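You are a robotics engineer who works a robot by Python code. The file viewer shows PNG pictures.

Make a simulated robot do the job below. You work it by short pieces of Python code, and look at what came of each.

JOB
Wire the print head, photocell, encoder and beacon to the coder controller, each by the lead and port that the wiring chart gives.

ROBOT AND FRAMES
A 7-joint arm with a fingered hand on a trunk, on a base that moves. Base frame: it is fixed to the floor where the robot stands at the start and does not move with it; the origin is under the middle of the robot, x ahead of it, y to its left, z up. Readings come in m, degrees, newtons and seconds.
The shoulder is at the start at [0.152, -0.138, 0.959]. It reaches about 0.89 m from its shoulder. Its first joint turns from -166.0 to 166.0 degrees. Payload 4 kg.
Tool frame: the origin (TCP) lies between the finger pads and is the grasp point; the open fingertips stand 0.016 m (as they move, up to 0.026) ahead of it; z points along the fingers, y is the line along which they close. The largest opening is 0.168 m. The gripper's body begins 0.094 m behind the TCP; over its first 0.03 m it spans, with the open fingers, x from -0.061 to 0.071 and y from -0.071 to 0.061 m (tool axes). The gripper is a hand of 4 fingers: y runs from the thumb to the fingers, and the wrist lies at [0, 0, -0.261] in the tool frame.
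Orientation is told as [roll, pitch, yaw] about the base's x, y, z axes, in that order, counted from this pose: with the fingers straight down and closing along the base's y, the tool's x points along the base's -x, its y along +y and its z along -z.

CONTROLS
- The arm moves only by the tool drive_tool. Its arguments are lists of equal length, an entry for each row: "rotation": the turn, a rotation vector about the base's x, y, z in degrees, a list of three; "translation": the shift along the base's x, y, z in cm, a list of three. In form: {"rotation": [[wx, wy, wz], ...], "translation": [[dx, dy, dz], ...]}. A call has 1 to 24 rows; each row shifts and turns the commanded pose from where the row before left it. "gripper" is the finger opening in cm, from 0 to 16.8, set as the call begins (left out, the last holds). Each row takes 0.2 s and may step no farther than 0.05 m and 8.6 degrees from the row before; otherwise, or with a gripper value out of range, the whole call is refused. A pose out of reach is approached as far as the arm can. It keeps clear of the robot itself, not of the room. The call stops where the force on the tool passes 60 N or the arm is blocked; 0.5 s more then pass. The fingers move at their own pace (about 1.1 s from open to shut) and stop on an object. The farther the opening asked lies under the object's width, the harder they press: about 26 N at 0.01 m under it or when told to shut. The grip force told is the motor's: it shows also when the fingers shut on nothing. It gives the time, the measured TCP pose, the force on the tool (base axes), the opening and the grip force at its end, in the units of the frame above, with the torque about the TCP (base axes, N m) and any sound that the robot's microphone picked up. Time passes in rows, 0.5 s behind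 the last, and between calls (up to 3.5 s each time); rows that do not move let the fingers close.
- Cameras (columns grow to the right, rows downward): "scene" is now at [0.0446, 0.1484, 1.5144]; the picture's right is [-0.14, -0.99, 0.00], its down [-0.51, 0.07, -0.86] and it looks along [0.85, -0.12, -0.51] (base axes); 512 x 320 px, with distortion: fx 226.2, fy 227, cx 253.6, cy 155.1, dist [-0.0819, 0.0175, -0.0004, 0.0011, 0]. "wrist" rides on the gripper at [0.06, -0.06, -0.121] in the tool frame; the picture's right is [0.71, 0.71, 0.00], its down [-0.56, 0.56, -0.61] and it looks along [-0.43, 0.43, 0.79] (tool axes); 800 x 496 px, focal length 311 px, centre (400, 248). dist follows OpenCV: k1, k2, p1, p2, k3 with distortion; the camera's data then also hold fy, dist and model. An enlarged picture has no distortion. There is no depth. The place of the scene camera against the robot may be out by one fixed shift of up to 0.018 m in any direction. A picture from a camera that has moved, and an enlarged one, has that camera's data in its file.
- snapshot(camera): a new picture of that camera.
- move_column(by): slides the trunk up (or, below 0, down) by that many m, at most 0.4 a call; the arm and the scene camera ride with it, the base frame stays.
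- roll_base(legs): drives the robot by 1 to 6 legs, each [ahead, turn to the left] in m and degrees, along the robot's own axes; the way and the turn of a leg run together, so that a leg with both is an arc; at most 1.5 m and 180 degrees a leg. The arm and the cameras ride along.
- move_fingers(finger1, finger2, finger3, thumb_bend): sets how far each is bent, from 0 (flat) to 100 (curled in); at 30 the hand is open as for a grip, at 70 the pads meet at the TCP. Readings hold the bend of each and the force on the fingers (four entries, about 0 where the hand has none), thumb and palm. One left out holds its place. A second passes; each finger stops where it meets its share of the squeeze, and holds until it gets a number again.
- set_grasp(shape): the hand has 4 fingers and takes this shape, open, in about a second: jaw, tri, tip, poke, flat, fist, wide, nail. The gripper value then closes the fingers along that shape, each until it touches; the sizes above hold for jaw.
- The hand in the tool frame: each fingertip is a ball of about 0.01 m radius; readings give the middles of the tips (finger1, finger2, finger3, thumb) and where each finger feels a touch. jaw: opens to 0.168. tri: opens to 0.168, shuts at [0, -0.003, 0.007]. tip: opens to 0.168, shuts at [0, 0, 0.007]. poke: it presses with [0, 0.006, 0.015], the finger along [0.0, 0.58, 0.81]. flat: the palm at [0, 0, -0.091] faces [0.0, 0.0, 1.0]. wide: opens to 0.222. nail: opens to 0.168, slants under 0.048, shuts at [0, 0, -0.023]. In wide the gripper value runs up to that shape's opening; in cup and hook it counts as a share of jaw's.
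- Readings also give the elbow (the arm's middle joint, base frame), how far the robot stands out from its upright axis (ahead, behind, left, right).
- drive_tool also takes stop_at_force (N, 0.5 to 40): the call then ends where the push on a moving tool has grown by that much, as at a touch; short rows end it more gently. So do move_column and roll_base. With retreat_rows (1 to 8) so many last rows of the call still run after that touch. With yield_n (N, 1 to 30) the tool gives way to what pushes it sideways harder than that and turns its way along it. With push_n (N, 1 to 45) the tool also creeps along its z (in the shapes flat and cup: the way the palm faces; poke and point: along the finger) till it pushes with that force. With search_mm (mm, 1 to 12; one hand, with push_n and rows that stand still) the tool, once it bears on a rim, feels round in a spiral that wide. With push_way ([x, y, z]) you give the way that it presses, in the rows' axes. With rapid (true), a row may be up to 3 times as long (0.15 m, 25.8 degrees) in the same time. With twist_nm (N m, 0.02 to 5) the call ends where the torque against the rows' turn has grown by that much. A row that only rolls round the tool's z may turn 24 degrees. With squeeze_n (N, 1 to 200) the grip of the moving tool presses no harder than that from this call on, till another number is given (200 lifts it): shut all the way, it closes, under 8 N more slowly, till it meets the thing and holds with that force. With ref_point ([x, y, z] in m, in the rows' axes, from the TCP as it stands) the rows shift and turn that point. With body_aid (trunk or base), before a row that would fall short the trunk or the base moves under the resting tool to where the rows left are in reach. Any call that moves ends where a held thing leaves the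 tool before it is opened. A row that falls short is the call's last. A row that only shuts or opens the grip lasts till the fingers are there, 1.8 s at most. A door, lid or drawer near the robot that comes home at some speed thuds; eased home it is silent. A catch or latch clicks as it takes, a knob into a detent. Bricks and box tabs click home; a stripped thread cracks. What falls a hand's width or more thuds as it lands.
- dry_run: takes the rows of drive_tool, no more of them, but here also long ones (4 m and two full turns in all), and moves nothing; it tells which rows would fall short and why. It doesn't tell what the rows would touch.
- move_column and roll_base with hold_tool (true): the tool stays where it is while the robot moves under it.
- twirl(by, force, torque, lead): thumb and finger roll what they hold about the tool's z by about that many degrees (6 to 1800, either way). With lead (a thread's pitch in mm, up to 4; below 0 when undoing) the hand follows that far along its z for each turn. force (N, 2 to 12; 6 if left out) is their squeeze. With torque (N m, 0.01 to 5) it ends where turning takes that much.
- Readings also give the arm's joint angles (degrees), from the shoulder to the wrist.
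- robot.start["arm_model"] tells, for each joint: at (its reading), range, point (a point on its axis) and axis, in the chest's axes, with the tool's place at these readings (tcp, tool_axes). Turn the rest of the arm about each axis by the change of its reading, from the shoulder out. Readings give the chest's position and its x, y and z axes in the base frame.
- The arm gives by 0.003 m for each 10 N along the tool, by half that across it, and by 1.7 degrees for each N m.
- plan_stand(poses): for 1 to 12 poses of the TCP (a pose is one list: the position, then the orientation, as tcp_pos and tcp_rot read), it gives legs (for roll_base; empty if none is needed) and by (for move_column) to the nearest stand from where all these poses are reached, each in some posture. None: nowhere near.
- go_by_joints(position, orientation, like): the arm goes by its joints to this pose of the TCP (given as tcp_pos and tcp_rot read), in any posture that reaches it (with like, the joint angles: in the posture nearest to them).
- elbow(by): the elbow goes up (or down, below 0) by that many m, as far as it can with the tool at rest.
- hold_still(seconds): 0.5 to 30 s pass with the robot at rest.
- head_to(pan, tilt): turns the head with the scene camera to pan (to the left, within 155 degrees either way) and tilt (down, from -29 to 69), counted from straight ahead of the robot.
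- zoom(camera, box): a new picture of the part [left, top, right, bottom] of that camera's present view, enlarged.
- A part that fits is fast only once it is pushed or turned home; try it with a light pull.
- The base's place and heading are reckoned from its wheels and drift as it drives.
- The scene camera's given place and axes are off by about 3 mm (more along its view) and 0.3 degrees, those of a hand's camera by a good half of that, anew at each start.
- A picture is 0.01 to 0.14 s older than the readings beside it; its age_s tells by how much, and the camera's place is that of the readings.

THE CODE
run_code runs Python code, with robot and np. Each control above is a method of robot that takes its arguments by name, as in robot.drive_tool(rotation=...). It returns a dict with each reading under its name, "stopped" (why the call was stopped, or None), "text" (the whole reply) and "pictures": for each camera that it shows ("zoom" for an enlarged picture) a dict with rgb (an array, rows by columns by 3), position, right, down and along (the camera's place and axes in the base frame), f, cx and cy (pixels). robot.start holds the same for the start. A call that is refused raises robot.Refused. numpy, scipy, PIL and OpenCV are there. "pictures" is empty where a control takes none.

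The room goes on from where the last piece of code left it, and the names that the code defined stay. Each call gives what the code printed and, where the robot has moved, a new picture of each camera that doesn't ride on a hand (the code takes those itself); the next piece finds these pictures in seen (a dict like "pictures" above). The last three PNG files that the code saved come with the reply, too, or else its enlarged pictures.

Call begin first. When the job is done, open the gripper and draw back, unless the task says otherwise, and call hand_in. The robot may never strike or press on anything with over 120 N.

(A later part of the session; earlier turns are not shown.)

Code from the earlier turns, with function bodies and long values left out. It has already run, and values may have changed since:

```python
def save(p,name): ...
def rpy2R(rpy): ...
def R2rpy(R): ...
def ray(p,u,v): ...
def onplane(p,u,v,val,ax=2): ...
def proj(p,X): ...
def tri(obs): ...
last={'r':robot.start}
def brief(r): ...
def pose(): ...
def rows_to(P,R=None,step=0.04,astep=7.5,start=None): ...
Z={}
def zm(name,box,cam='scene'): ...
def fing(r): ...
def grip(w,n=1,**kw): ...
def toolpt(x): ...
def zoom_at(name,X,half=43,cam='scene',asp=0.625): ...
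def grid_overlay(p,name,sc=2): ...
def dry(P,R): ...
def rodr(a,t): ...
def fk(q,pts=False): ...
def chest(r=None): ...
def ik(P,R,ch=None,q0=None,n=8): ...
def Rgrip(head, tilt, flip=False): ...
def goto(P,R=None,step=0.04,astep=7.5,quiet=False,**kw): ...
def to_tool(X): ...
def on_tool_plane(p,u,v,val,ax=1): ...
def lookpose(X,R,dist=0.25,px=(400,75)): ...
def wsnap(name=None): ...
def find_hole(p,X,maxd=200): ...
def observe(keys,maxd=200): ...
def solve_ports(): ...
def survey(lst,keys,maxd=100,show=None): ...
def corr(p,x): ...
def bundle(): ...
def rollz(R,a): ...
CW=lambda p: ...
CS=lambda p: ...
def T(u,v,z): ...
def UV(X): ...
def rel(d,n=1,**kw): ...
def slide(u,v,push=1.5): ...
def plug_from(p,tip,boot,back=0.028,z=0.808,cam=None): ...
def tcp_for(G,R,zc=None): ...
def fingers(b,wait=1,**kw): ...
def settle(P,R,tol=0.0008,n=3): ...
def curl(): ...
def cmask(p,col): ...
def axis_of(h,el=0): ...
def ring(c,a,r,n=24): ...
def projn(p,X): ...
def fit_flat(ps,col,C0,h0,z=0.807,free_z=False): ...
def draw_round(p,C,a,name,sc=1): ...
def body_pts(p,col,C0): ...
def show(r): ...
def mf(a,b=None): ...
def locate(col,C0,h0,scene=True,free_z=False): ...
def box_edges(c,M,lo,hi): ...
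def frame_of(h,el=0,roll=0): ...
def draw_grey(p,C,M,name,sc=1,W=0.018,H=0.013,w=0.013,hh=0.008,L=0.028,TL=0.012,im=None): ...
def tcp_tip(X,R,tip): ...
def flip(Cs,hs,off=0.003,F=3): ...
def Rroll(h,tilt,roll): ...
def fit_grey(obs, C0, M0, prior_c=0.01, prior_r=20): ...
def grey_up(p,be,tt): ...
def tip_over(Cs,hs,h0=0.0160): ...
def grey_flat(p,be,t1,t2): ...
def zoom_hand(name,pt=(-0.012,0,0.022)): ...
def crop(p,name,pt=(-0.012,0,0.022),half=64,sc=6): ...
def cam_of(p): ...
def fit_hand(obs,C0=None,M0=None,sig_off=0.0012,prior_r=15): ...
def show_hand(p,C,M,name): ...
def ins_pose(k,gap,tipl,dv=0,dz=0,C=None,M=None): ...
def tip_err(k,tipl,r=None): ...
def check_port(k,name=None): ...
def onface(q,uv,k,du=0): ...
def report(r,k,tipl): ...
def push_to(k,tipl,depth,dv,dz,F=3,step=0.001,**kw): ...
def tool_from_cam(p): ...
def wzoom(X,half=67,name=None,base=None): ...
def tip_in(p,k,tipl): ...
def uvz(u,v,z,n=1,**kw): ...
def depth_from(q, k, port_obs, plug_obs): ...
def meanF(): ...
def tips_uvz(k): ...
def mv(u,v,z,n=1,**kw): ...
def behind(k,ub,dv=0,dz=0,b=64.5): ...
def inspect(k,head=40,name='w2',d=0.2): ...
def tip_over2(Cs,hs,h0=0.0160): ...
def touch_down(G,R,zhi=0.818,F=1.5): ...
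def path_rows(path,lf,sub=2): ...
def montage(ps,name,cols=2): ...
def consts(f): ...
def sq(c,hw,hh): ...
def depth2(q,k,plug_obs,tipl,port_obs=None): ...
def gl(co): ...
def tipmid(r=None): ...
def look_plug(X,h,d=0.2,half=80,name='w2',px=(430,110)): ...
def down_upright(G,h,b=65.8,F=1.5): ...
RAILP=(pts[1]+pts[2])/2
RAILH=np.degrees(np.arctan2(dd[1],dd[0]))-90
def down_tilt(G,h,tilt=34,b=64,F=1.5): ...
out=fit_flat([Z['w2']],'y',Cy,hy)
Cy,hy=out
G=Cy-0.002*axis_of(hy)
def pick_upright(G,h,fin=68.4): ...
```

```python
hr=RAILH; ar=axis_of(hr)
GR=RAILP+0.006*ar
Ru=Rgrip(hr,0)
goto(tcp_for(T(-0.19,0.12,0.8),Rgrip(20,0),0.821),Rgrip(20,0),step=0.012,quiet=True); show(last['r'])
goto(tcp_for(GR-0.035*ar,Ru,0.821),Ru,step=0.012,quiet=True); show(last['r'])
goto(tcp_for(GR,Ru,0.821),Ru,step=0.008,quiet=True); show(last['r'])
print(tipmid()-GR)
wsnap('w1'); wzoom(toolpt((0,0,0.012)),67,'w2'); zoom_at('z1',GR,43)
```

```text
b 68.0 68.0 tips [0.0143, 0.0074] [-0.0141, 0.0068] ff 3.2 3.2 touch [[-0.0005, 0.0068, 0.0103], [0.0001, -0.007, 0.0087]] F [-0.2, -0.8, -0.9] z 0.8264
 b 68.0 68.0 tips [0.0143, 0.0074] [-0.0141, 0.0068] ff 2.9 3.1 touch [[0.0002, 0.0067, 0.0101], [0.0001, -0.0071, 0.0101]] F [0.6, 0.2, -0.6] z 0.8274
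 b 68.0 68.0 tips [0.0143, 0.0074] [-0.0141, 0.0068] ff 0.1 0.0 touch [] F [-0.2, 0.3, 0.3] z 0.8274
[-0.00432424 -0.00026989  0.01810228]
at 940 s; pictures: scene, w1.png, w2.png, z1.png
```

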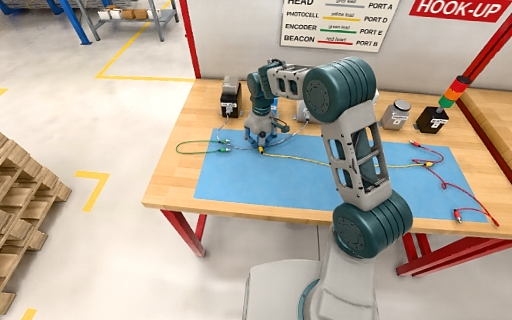

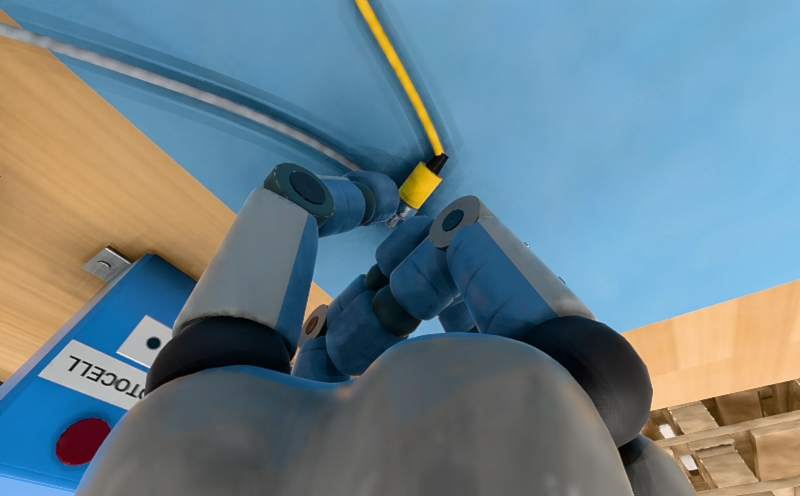

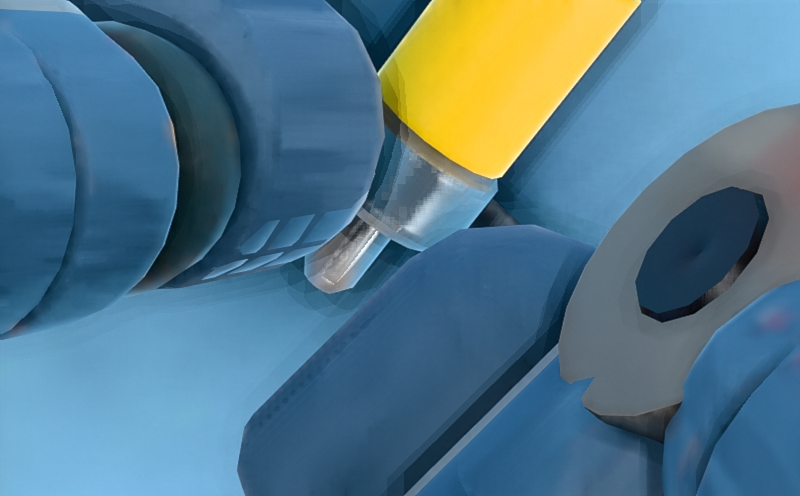

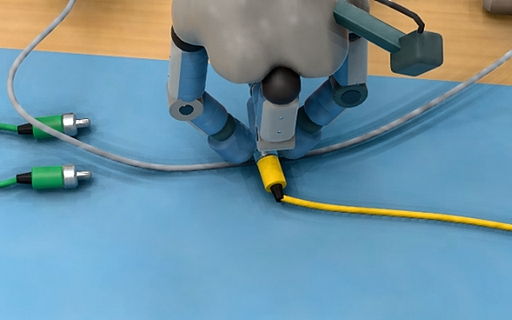

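```python
rel([0,0,0.02],2)
mf(64)
look_plug(GR-0.015*ar,10,0.19,half=90)
zoom_at('z1',GR,43)
```

```text
t 945.1 pos [0.7936, 0.1328, 0.8484] rot [0.4, -0.3, 6.6] F [-0.1, 0.8, -0.5] M [0.0, 0.01, -0.04] w 0.054 gf 0.1 stop None
 b 64.0 64.0 tips [0.0216, 0.0062] [-0.0215, 0.0074] ff 0.0 0.0 touch [] F [-0.5, 0.1, 0.5] z 0.8483
at 949 s; pictures: scene, w1.png, w2.png, z1.png
```

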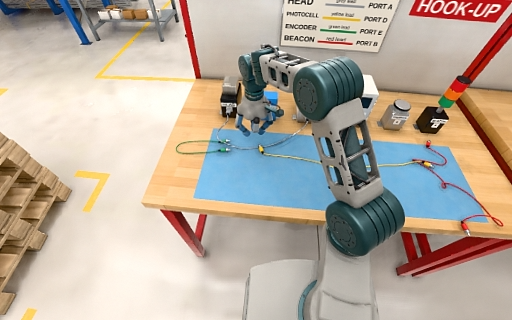

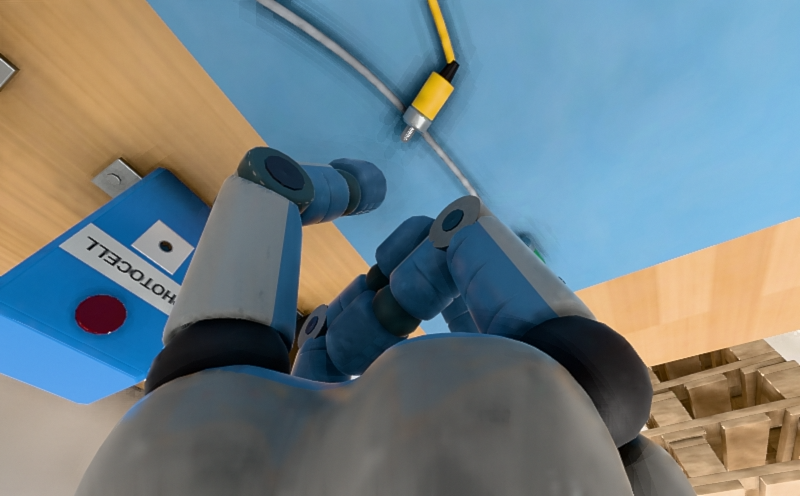

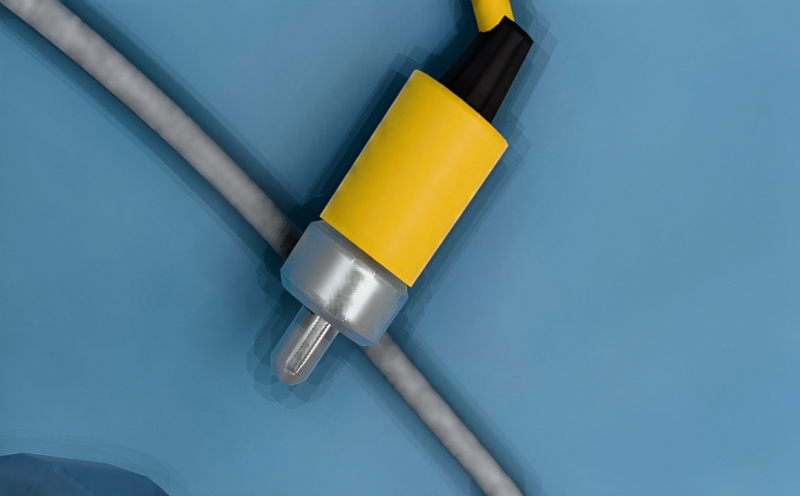

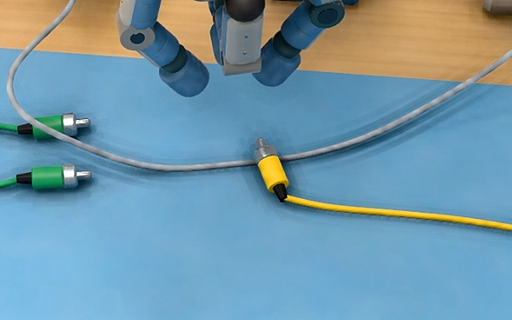

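```python
cw=cam_of(Z['w2']); cs=cam_of(Z['z1'])
tipX=onplane(cw,288,380,0.814); bootX=onplane(cw,517,30,0.805)
print(tipX,bootX,np.linalg.norm(tipX-bootX))
print(tri([(cw,288,380),(cs,260,140)]),tri([(cw,517,30),(cs,281,199)]))
ay=(tipX-bootX)/np.linalg.norm(tipX-bootX); Cy=bootX+0.020*ay; hy=np.degrees(np.arctan2(ay[1],ay[0]))
print(Cy,hy)
draw_round(Z['w2'],Cy,ay,'o1.png'); draw_round(Z['z1'],Cy,ay,'o2.png',sc=2)
print([onplane(cw,*uv,0.8024).round(4) for uv in [(150,115),(280,235),(385,350),(480,465)]])
```

```text
[0.80302686 0.13766457 0.814     ] [0.7600061  0.12209875 0.805     ] 0.04662703552213245
(array([0.80365685, 0.13850549, 0.80874992]), [0.0008, 0.0008]) (array([0.7600982 , 0.12387337, 0.80138836]), [0.0011, 0.0011])
[0.77845924 0.12877549 0.80886042] 19.89119646631317
[array([0.8006, 0.1049, 0.8024]), array([0.7955, 0.1253, 0.8024]), array([0.7923, 0.1453, 0.8024]), array([0.7898, 0.1667, 0.8024])]
at 949 s; pictures: o1.png, o2.png
```

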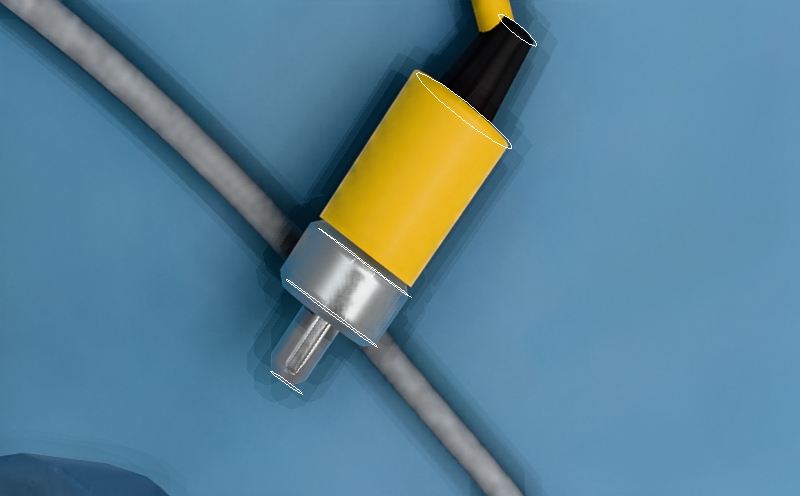

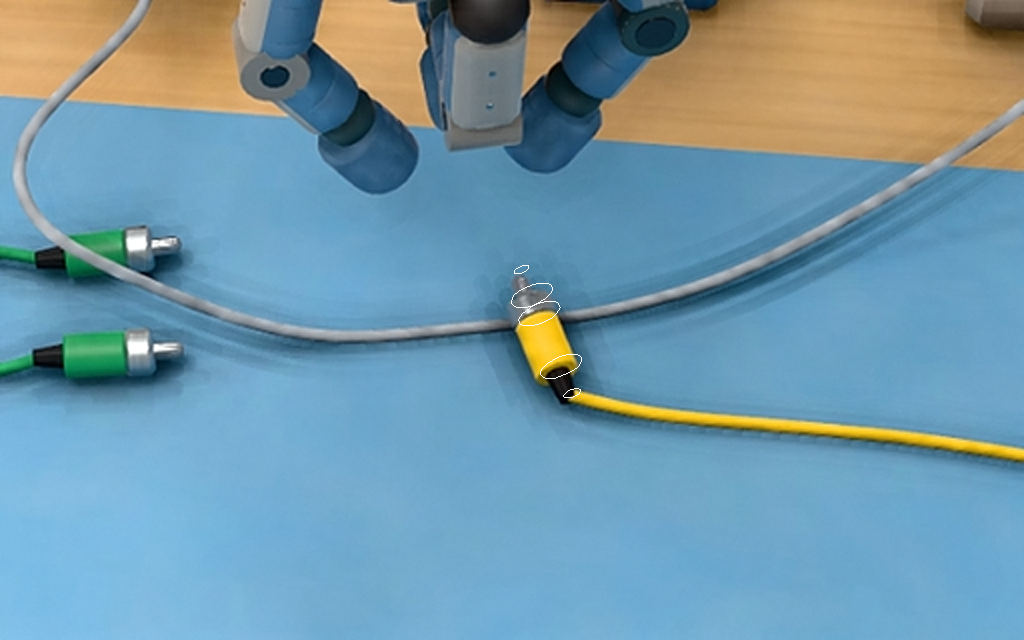

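```python
G=Cy+0.004*ay
pick_upright(G,13,fin=68.6)
wsnap('w1'); wzoom(toolpt((0,0,0.01)),67,'w2'); zoom_at('z1',G,43)
```

```text
t 951.7 pos [0.7817, 0.1278, 0.8219] rot [0.1, 0.2, 13.2] F [-0.1, -0.3, 0.3] M [0.0, 0.03, 0.0] w 0.0562 gf 0.1 stop None
t 953.6 pos [0.7824, 0.1284, 0.8195] rot [0.1, 0.2, 13.1] F [-0.7, -0.4, 0.7] M [0.01, 0.01, -0.01] w 0.0556 gf 0.2 stop stopped in row 7: the force on the tool changed by as much as was asked; the commanded pose now lies on the row's line, as far along as the tool got
tips z 0.8127 err along,lat [-0.2 -1.7]
 b 66.0 66.0 tips [0.018, 0.0071] [-0.0183, 0.007] ff 0.3 0.2 touch [] F [0.6, -0.7, 0.6] z 0.8195
t 955.8 pos [0.7824, 0.1284, 0.8195] rot [0.1, 0.2, 13.1] F [0.6, -0.8, -0.3] M [0.03, -0.01, 0.0] w 0.0545 gf 0.5 stop stopped in row 2: the force on the tool changed by as much as was asked; the commanded pose now lies on the row's line, as far along as the tool got
 b 66.0 67.0 tips [0.0188, 0.0067] [-0.0146, 0.005] ff 1.3 0.5 touch [[-0.0031, 0.0165, 0.0144], [0.0019, -0.005, 0.007]] F [0.3, -0.5, 1.1] z 0.8195
 b 67.0 68.0 tips [0.015, 0.0072] [-0.0163, 0.007] ff 1.7 3.5 touch [[-0.0017, 0.0088, 0.0103], [-0.001, -0.0109, 0.0135]] F [-0.2, -0.2, 2.3] z 0.8198
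[0.78272724 0.12792151 0.81269854]
t 960.5 pos [0.7808, 0.1285, 0.8228] rot [0.1, 0.1, 13.2] F [-0.1, -0.2, -0.6] M [0.0, 0.01, -0.02] w 0.0538 gf 2.7 stop None
 b 66.0 69.0 tips [0.0171, 0.0086] [-0.0119, 0.0069] ff 2.6 2.6 touch [[-0.0016, 0.0091, 0.0096], [-0.0014, -0.0033, 0.0086]] F [-0.1, -0.2, -0.6] z 0.8228
[0.77980061 0.13095004 0.81505526]
at 962 s; pictures: scene, w1.png, w2.png, z1.png
```

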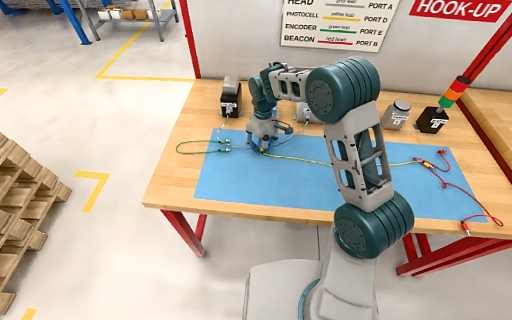

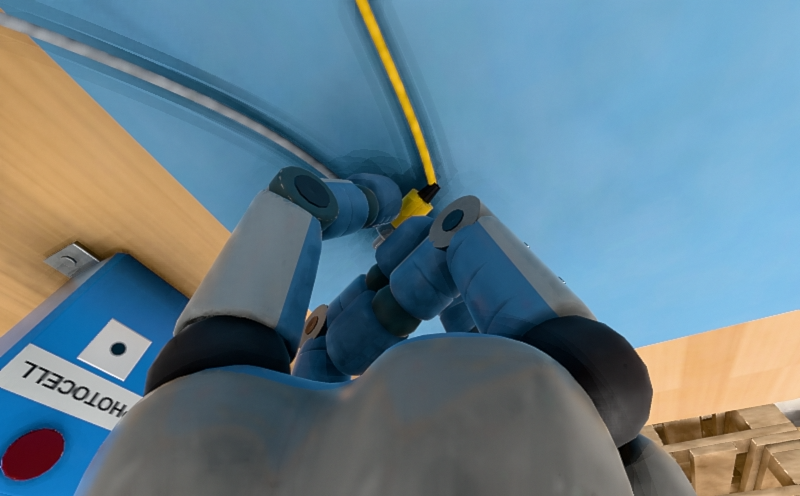

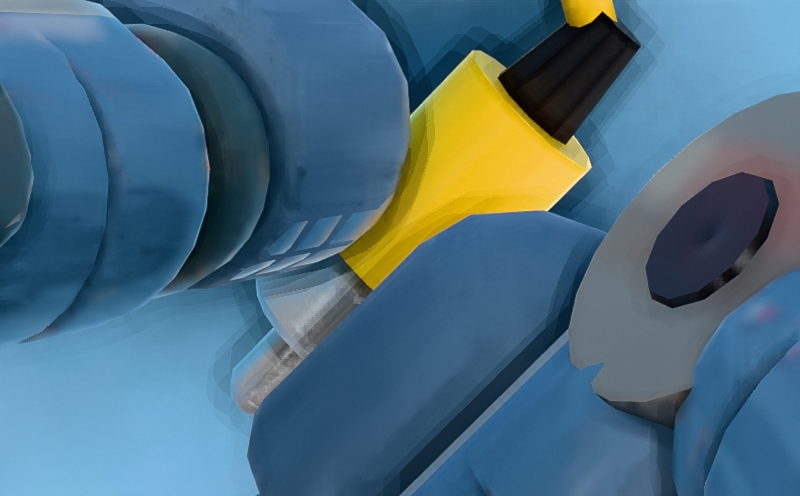

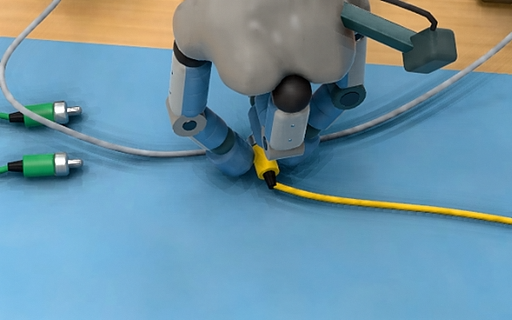

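```python
cs=cam_of(Z['z1'])
A_=onplane(cs,200,153,0.8024); B_=onplane(cs,330,137,0.8024)
cw=cam_of(Z['w1']); print(A_,B_,[onplane(cw,*uv,0.8024).round(4) for uv in [(250,124),(325,172)]])
dr=(A_-B_)/np.linalg.norm(A_-B_); nr=np.array([dr[1],-dr[0],0])
tm=tipmid(); s=(A_-tm)@nr; print('rail ahead',s,nr)
a13=axis_of(13)
robot.drive_tool(rotation=[[0,0,0]]*6,translation=[[0,0,0.4]]*2+[list((s+0.008)/4*100*a13)]*4)
rel([0,0,-0.014],12,stop_at_force=4)
show(last['r']); print(tipmid())
wsnap('w1'); wzoom(toolpt((0,0,0.01)),67,'w2'); zoom_at('z1',tipmid(),43)
```

```text
[0.78730818 0.17073608 0.8024    ] [0.80111879 0.08673757 0.8024    ] [array([0.8156, 0.057 , 0.8024]), array([0.8021, 0.0926, 0.8024])]
rail ahead 0.01386286428746888 [0.98675187 0.16223673 0.        ]
t 966.7 pos [0.8046, 0.1336, 0.8187] rot [0.0, 0.2, 13.0] F [0.8, -0.7, 4.0] M [0.04, 0.0, -0.01] w 0.0543 gf 4.9 stop stopped in row 12: the force on the tool changed by as much as was asked; the commanded pose now lies on the row's line, as far along as the tool got
 b 66.0 70.0 tips [0.0148, 0.0083] [-0.012, 0.007] ff 6.6 3.0 touch [[-0.0011, 0.0139, 0.0147], [0.0004, -0.005, 0.0087]] F [0.8, -0.7, 4.0] z 0.8187
[0.80430777 0.13496936 0.81104987]
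at 967 s; pictures: scene, w1.png, w2.png, z1.png
```

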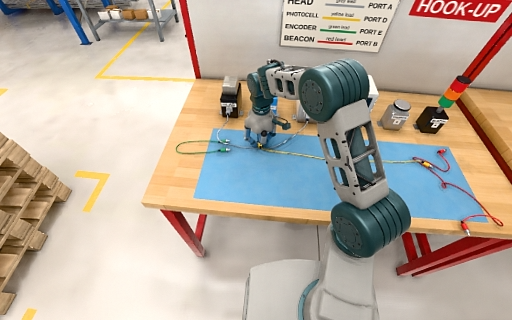

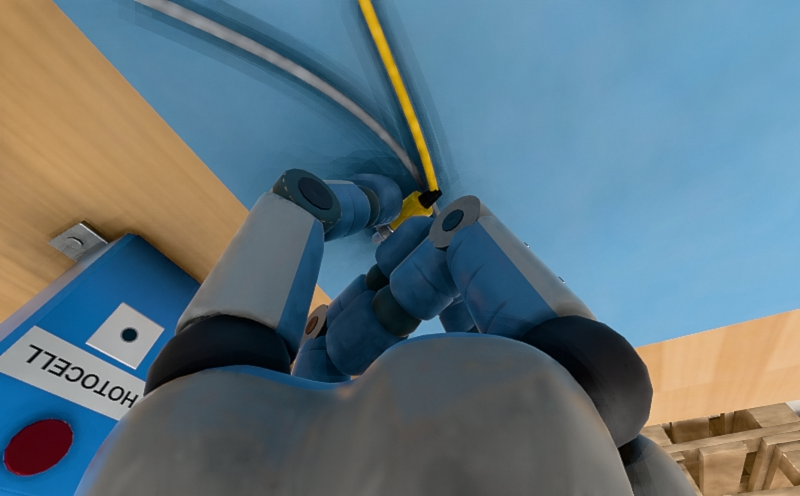

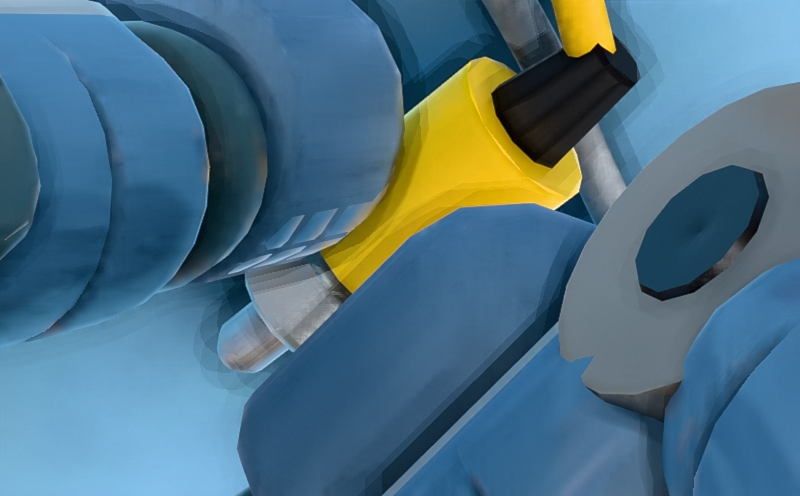

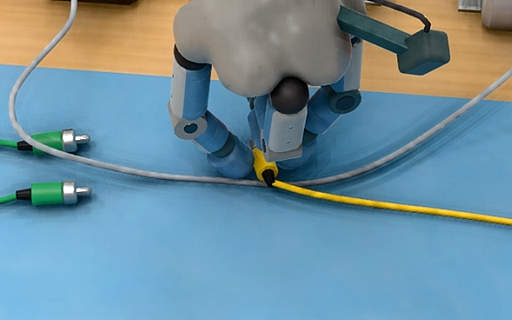

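```python
robot.drive_tool(rotation=[[0,0,0]]*4,translation=[[0,0,0.3]]*2+[list(-0.35*a13)]*2)
rel([0,0,-0.010],10,stop_at_force=4.5)
show(last['r']); print(tipmid())
wsnap('w1'); wzoom(toolpt((0,0,0.01)),67,'w2'); zoom_at('z1',tipmid(),43)
```

```text
t 969.9 pos [0.7979, 0.1316, 0.8206] rot [0.1, 0.3, 13.0] F [0.8, -0.5, 1.5] M [0.02, 0.01, 0.02] w 0.0553 gf 1.8 stop stopped in row 7: the force on the tool changed by as much as was asked; the commanded pose now lies on the row's line, as far along as the tool got
 b 68.0 69.0 tips [0.0141, 0.0073] [-0.0153, 0.0076] ff 1.6 1.9 touch [[0.0003, 0.0075, 0.009], [0.0005, -0.0068, 0.0093]] F [0.8, -0.5, 1.5] z 0.8206
[0.79784788 0.13098553 0.81314985]
at 970 s; pictures: scene, w1.png, w2.png, z1.png
```

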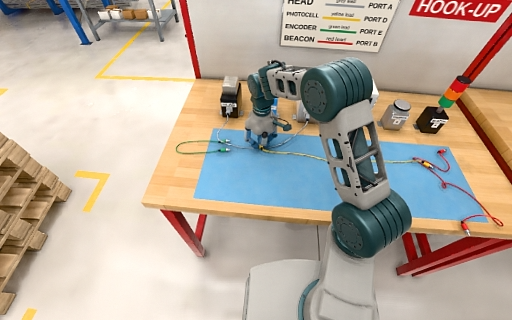

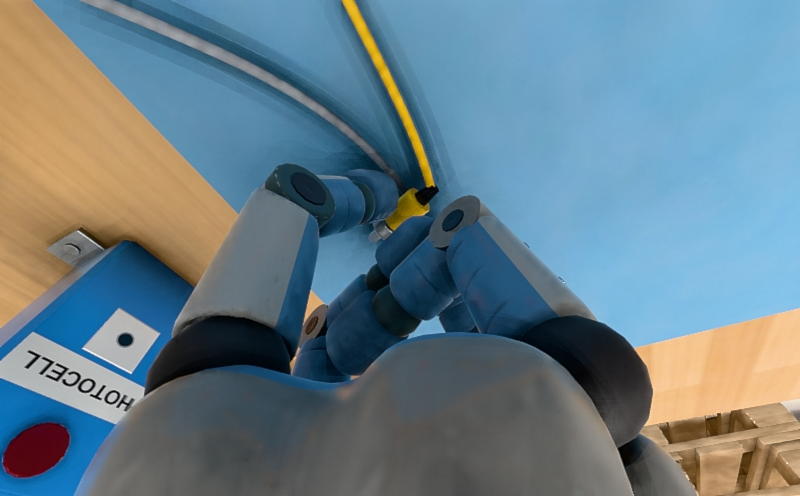

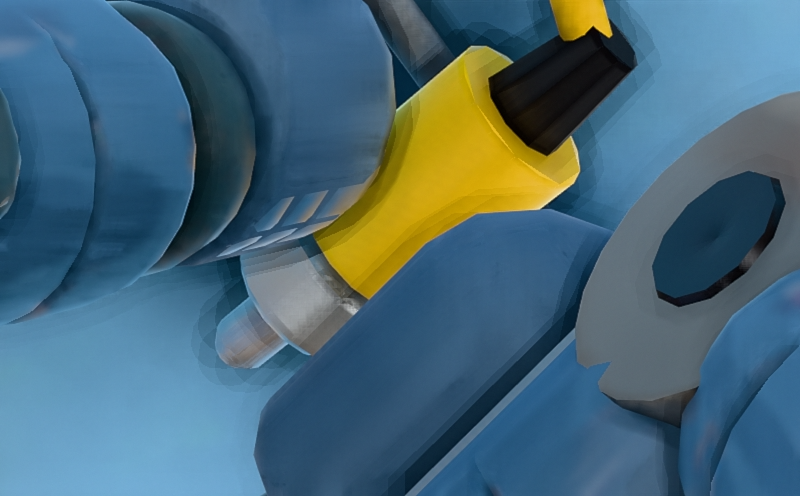

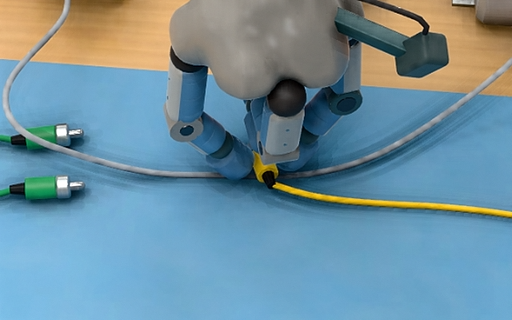

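```python
mf(66.6)
rel([0.001*a13[0],0.001*a13[1],-0.004],6,stop_at_force=2)
show(last['r']); print(tipmid())
mf(67.6); mf(68.5)
print(tipmid())
wsnap('w1'); wzoom(toolpt((0,0,0.01)),67,'w2'); zoom_at('z1',tipmid(),43)
```

```text
b 66.0 66.0 tips [0.0171, 0.0073] [-0.018, 0.0069] ff 0.1 0.0 touch [] F [-0.6, -0.9, 1.1] z 0.8212
t 972.3 pos [0.7969, 0.1322, 0.8209] rot [0.1, 0.3, 13.0] F [0.3, 0.5, 0.8] M [0.05, 0.03, -0.02] w 0.0553 gf 0.0 stop stopped in row 4: the force on the tool changed by as much as was asked; the commanded pose now lies on the row's line, as far along as the tool got
 b 66.0 66.0 tips [0.0175, 0.006] [-0.018, 0.0069] ff 0.0 0.1 touch [] F [0.3, 0.5, 0.8] z 0.8209
[0.79701823 0.13198227 0.81444914]
 b 67.0 67.0 tips [0.0167, 0.0065] [-0.0164, 0.0068] ff 0.0 0.0 touch [] F [0.0, 1.9, 0.8] z 0.8213
 b 68.0 67.0 tips [0.0136, 0.0068] [-0.0142, 0.0068] ff 3.3 3.4 touch [[0.0003, 0.0058, 0.009], [0.001, -0.0074, 0.0089]] F [-0.4, 0.7, 1.4] z 0.8199
[0.79793269 0.13108875 0.8131001 ]
at 974 s; pictures: scene, w1.png, w2.png, z1.png
```

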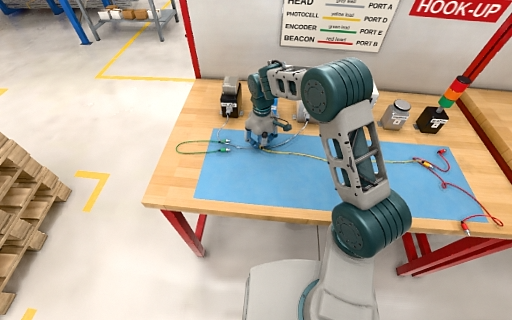

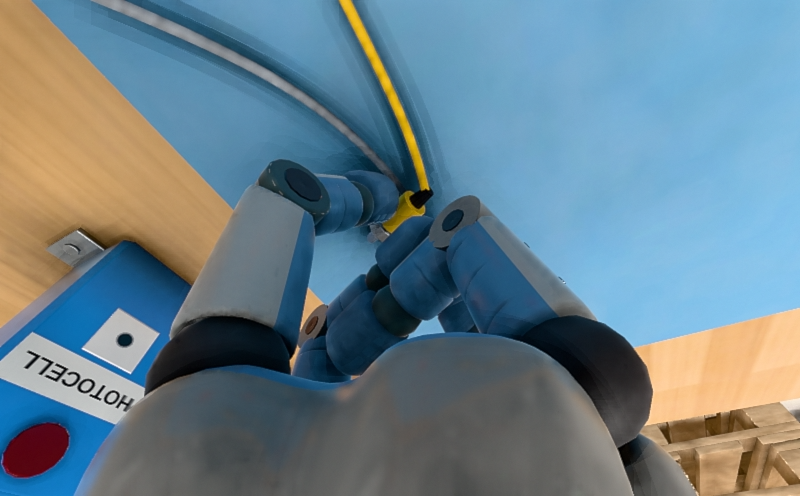

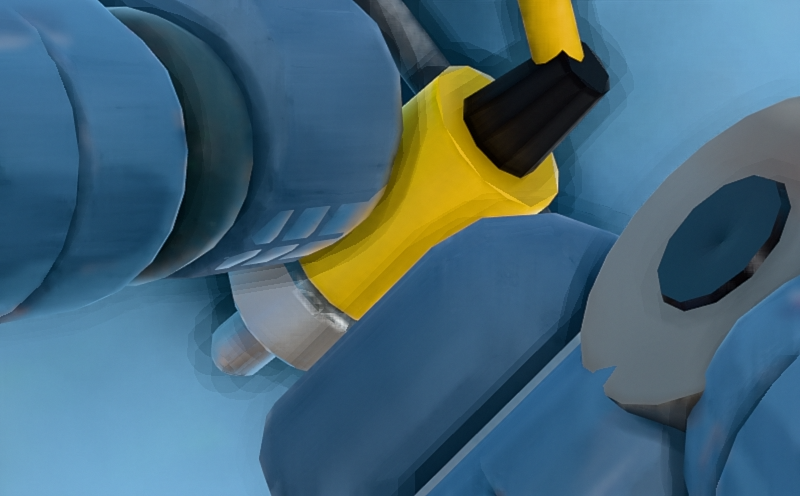

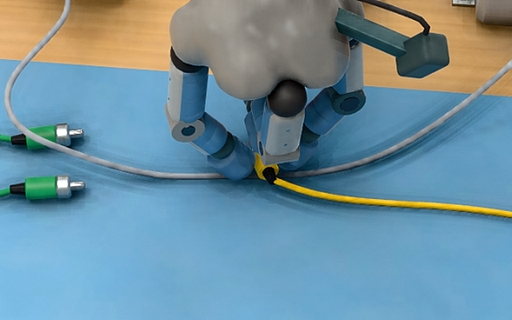

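```python
cs=cam_of(Z['z1']); cw=cam_of(Z['w1']); cw2=cam_of(Z['w2'])
tm=tipmid(); print('tips',tm)
for uv in [(130,172),(170,176),(210,176),(290,174),(330,166),(370,155)]: print('s',onplane(cs,*uv,0.8024).round(4))
for uv in [(260,76),(320,108),(360,142),(390,176)]: print('w',onplane(cw,*uv,0.8024).round(4))
for uv in [(385,5),(430,58)]: print('w2',onplane(cw2,*uv,0.8024).round(4))
for h in (55,62):
    for t in (0,30): print(h,t,dry(tcp_for(tm,Rgrip(h,t),0.815),Rgrip(h,t)))
```

```text
tips [0.79793269 0.13108875 0.8131001 ]
s [0.7902 0.2172 0.8024]
s [0.787  0.1914 0.8024]
s [0.7871 0.1657 0.8024]
s [0.789  0.1144 0.8024]
s [0.7958 0.0884 0.8024]
s [0.8052 0.062  0.8024]
w [0.8123 0.0484 0.8024]
w [0.7997 0.0708 0.8024]
w [0.7938 0.092  0.8024]
w [0.7912 0.1137 0.8024]
w2 [0.79   0.1174 0.8024]
w2 [0.7894 0.1236 0.8024]
55 0 every row is in reach
55 30 every row is in reach
62 0 every row is in reach
62 30 every row is in reach
at 974 s; pictures: scene
```

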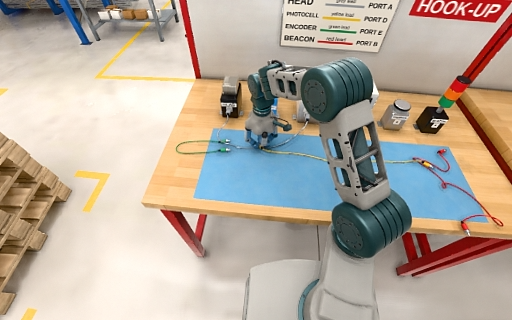

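```python
def moves(poses,step=0.012,astep=7,**kw):
    # several waypoints in one call
    rot=[];tr=[];st=pose()
    for P_,R_ in poses:
        a_,b_=rows_to(P_,R_,step=step,astep=astep,start=st); rot+=list(a_); tr+=list(b_); st=(np.array(P_),R_)
    return rot,tr
_a,_b=rows_to(pose()[0]+np.array([0,0,0.01]),Rgrip(20,0),step=0.012,astep=7,start=pose()); print(_a,_b)
```

```text
[[-0.005341908224879321, -0.15812198768972213, 3.5001220105994233], [-0.005341908224879321, -0.15812198768972213, 3.5001220105994233]] [[0.0, 0.0, 0.5000000000000004], [0.0, 0.0, 0.5000000000000004]]
at 974 s; pictures: none, as the robot has not moved
```

```python
def run(poses,step=0.012,astep=7,**kw):
    rot,tr=moves(poses,step,astep)
    for i in range(0,len(rot),24):
        r=robot.drive_tool(rotation=[list(map(float,x)) for x in rot[i:i+24]],translation=[list(map(float,x)) for x in tr[i:i+24]],**kw)
        last['r']=r
        if r['stopped']: print('STOP',r['stopped'][:80]); break
    for l in r['text'].split('\n'):
        if 'heard' in l or 'short' in l: print('NOTE',l[:200])
    return r
GR=np.array([0.7898,0.1347,0.81]); R58=Rgrip(58,0)
P_,R_=pose()
run([(P_+np.array([0,0,0.007]),R_),(tcp_for(GR,R58,0.820),R58)],step=0.006)
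tm=tipmid(); d=GR-tm; d[2]=0; print(d)
rel(d+np.array([0,0,-0.013]),12,stop_at_force=5)
show(last['r']); print(tipmid())
wsnap('w1'); wzoom(toolpt((0,0,0.01)),67,'w2'); zoom_at('z1',tipmid(),43)
```

```text
[ 0.00240387 -0.00094207  0.        ]
t 979.3 pos [0.7902, 0.1344, 0.8189] rot [0.0, 0.0, 57.9] F [0.0, 0.9, 0.5] M [-0.01, -0.02, -0.03] w 0.055 gf 2.1 stop stopped in row 12: the force on the tool changed by as much as was asked; the commanded pose now lies on the row's line, as far along as the tool got
 b 69.0 67.0 tips [0.0124, 0.006] [-0.0174, 0.0063] ff 2.1 2.4 touch [[-0.0003, 0.0039, 0.0068], [-0.0003, -0.0112, 0.0087]] F [0.0, 0.9, 0.5] z 0.8189
[0.79245065 0.13328328 0.81275   ]
at 979 s; pictures: scene, w1.png, w2.png, z1.png
```

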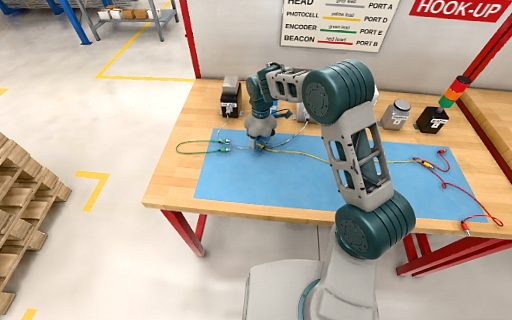

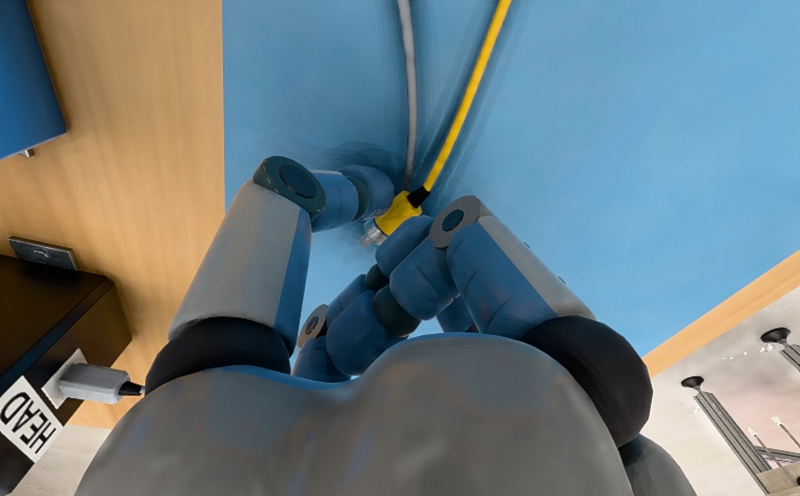

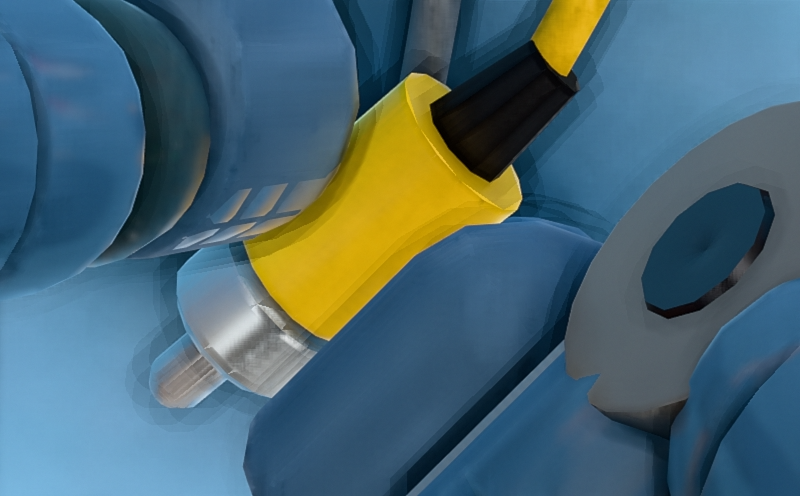

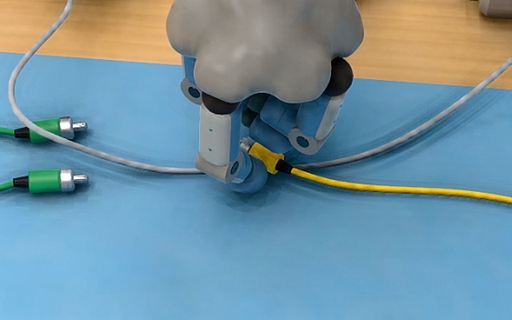

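```python
mf(66.4)
a58=axis_of(58); l58=frame_of(58)[:,1]
rel(-0.004*a58-0.001*l58+np.array([0,0,0.001]),3)
rel([0,0,-0.006],8,stop_at_force=2)
show(last['r']); print(tipmid())
mf(67.5); mf(68.4)
print(tipmid())
wsnap('w1'); wzoom(toolpt((0,0,0.01)),67,'w2'); zoom_at('z1',tipmid(),43)
```

```text
b 66.0 66.0 tips [0.018, 0.007] [-0.0179, 0.0072] ff 0.0 0.0 touch [] F [0.1, 0.0, -0.2] z 0.8187
t 981.7 pos [0.7882, 0.13, 0.8173] rot [-0.1, 0.0, 57.9] F [0.1, 0.4, 0.1] M [0.03, 0.01, 0.03] w 0.0551 gf 0.1 stop None
t 982.9 pos [0.7881, 0.1304, 0.8169] rot [0.0, 0.0, 57.9] F [0.4, -0.1, 0.9] M [0.0, -0.01, 0.02] w 0.0551 gf 0.2 stop stopped in row 4: the force on the tool changed by as much as was asked; the commanded pose now lies on the row's line, as far along as the tool got
 b 66.0 66.0 tips [0.0192, 0.0065] [-0.0179, 0.0072] ff 0.1 0.3 touch [] F [0.4, -0.1, 0.9] z 0.8169
[0.78760251 0.13083012 0.81005   ]
 b 67.0 67.0 tips [0.0163, 0.0072] [-0.0158, 0.0062] ff 0.6 0.4 touch [[-0.0002, 0.0117, 0.0117], [-0.0001, -0.0073, 0.0069]] F [-0.2, 0.4, 0.3] z 0.8169
 b 68.0 67.0 tips [0.014, 0.007] [-0.0165, 0.0083] ff 1.5 2.3 touch [[0.0002, 0.0046, 0.0072], [-0.0001, -0.011, 0.011]] F [1.2, -0.7, 1.2] z 0.8174
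[0.78974992 0.12865573 0.80975219]
at 985 s; pictures: scene, w1.png, w2.png, z1.png
```

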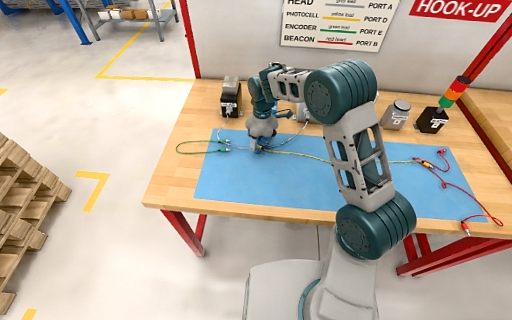

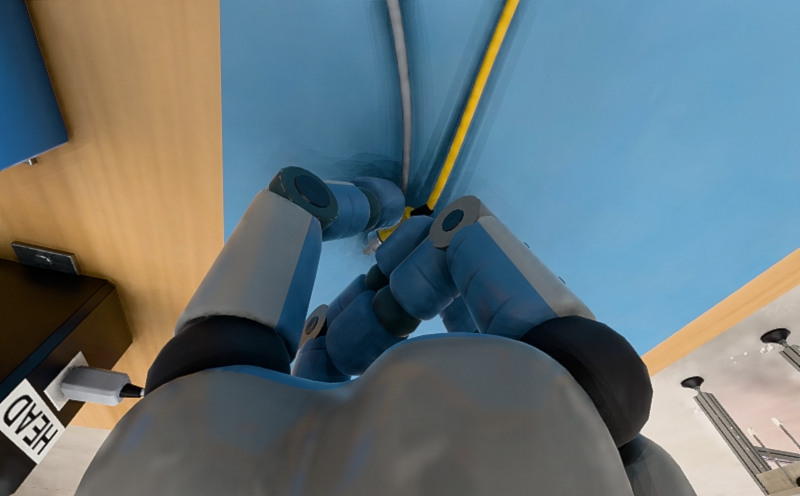

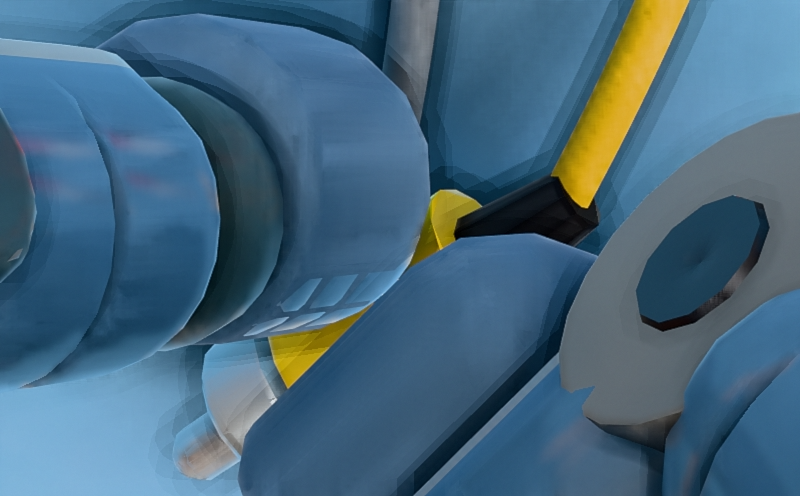

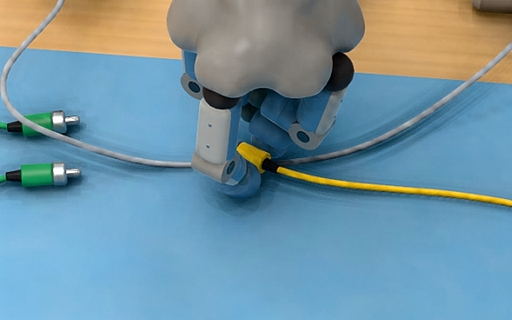

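```python
rel([0,0,0.0012],2)
mf(68.7)
rel([0,0,0.006],3)
show(last['r']); print(tipmid())
wsnap('w1'); wzoom(toolpt((0,0,0.01)),67,'w2'); p=zoom_hand('z1',(0,0,0.008)); crop(p,'c1',(0,0,0.008))
```

```text
t 986.0 pos [0.7893, 0.1298, 0.8187] rot [0.0, 0.0, 57.9] F [0.3, -0.1, 0.0] M [0.0, -0.01, -0.02] w 0.0521 gf 4.2 stop None
 b 66.0 70.0 tips [0.0161, 0.0075] [-0.0136, 0.0078] ff 2.8 3.6 touch [[-0.0001, 0.009, 0.0075], [-0.0004, -0.0055, 0.0091]] F [-0.4, -0.6, 1.4] z 0.8191
t 988.7 pos [0.7891, 0.1302, 0.8247] rot [-0.1, 0.0, 57.9] F [0.6, -0.5, -0.1] M [0.02, 0.04, 0.03] w 0.0535 gf 6.2 stop None
 b 66.0 69.0 tips [0.0171, 0.0083] [-0.012, 0.0074] ff 5.9 5.8 touch [[0.0003, 0.0092, 0.0092], [0.0001, -0.0039, 0.0083]] F [0.6, -0.5, -0.1] z 0.8247
[0.78684517 0.13137836 0.81684556]
at 989 s; pictures: scene, w2.png, z1.png, c1.png
```

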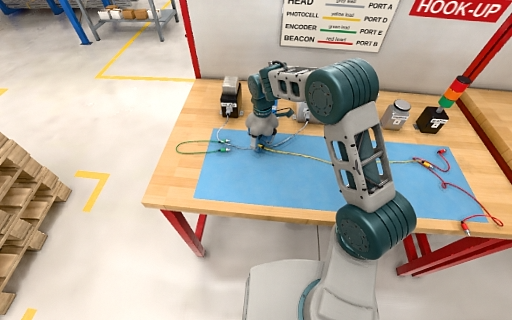

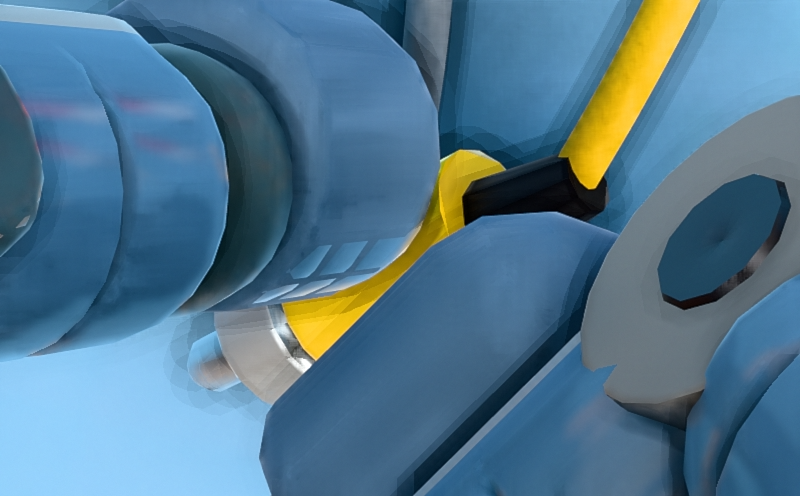

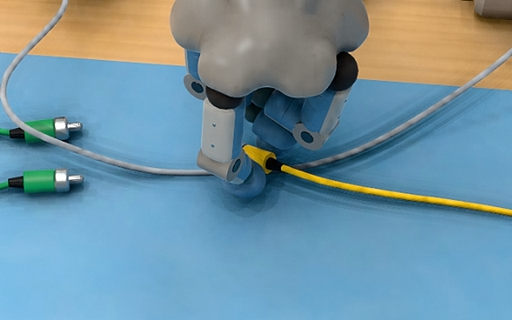

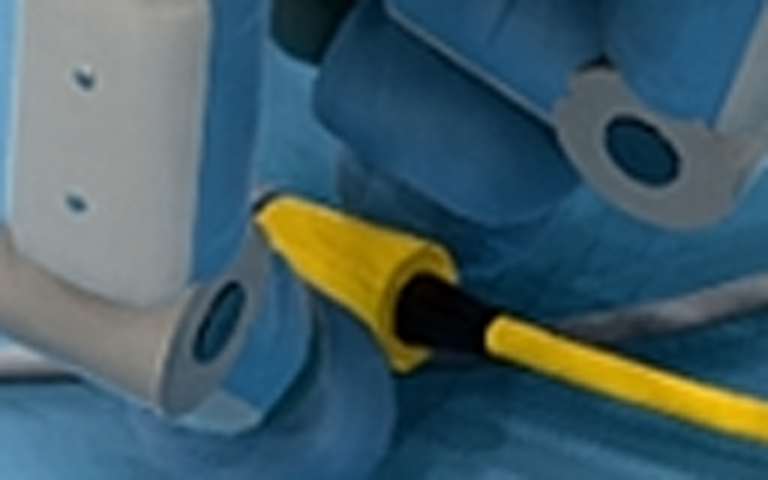

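```python
cw2=cam_of(Z['w2']); Xa=onplane(cw2,427,10,0.8024); Xb=onplane(cw2,425,60,0.8024); print(Xa,Xb)
def tipoff():
    ft=np.array(last['r']['fingertips']); return (ft[1]+ft[3])/2
def at_tip(X,R,off=None):
    off=tipoff() if off is None else off
    return np.array(X)-R@off
off=tipoff()
Xp=np.array([Xb[0]-0.0005+0.0135,0.131,0.0])
hp=3
pl=[(at_tip(Xp+[0,0,0.821],Rgrip(hp,0),off),Rgrip(hp,0)),(at_tip(Xp+[0,0,0.817],Rgrip(hp,10),off),Rgrip(hp,10))]
for t,z in ((18,0.815),(26,0.8142),(34,0.8138),(40,0.8135),(45,0.8132)):
    pl.append((at_tip(Xp+[0,0,z],Rgrip(hp,t),off),Rgrip(hp,t)))
run(pl,step=0.008,astep=8.2)
show(last['r']); print(tipmid(),Xp,last['r']['finger forces'])
wsnap('w1'); wzoom(toolpt((0,0,0.01)),67,'w2'); zoom_at('z1',tipmid(),43)
```

```text
[0.78932264 0.11690859 0.8024    ] [0.78837489 0.12162941 0.8024    ]
 b 66.0 67.0 tips [0.0167, 0.009] [-0.0107, 0.004] ff 4.8 4.6 touch [[0.0005, 0.0101, 0.0077], [0.0008, -0.0043, 0.0064]] F [-0.4, 0.1, 0.7] z 0.8196
[0.80039357 0.13152418 0.81495741] [0.80137489 0.131      0.        ] [0.0, 4.8, 0.0, 0.0, 4.6, 0.0]
at 994 s; pictures: scene, w1.png, w2.png, z1.png
```

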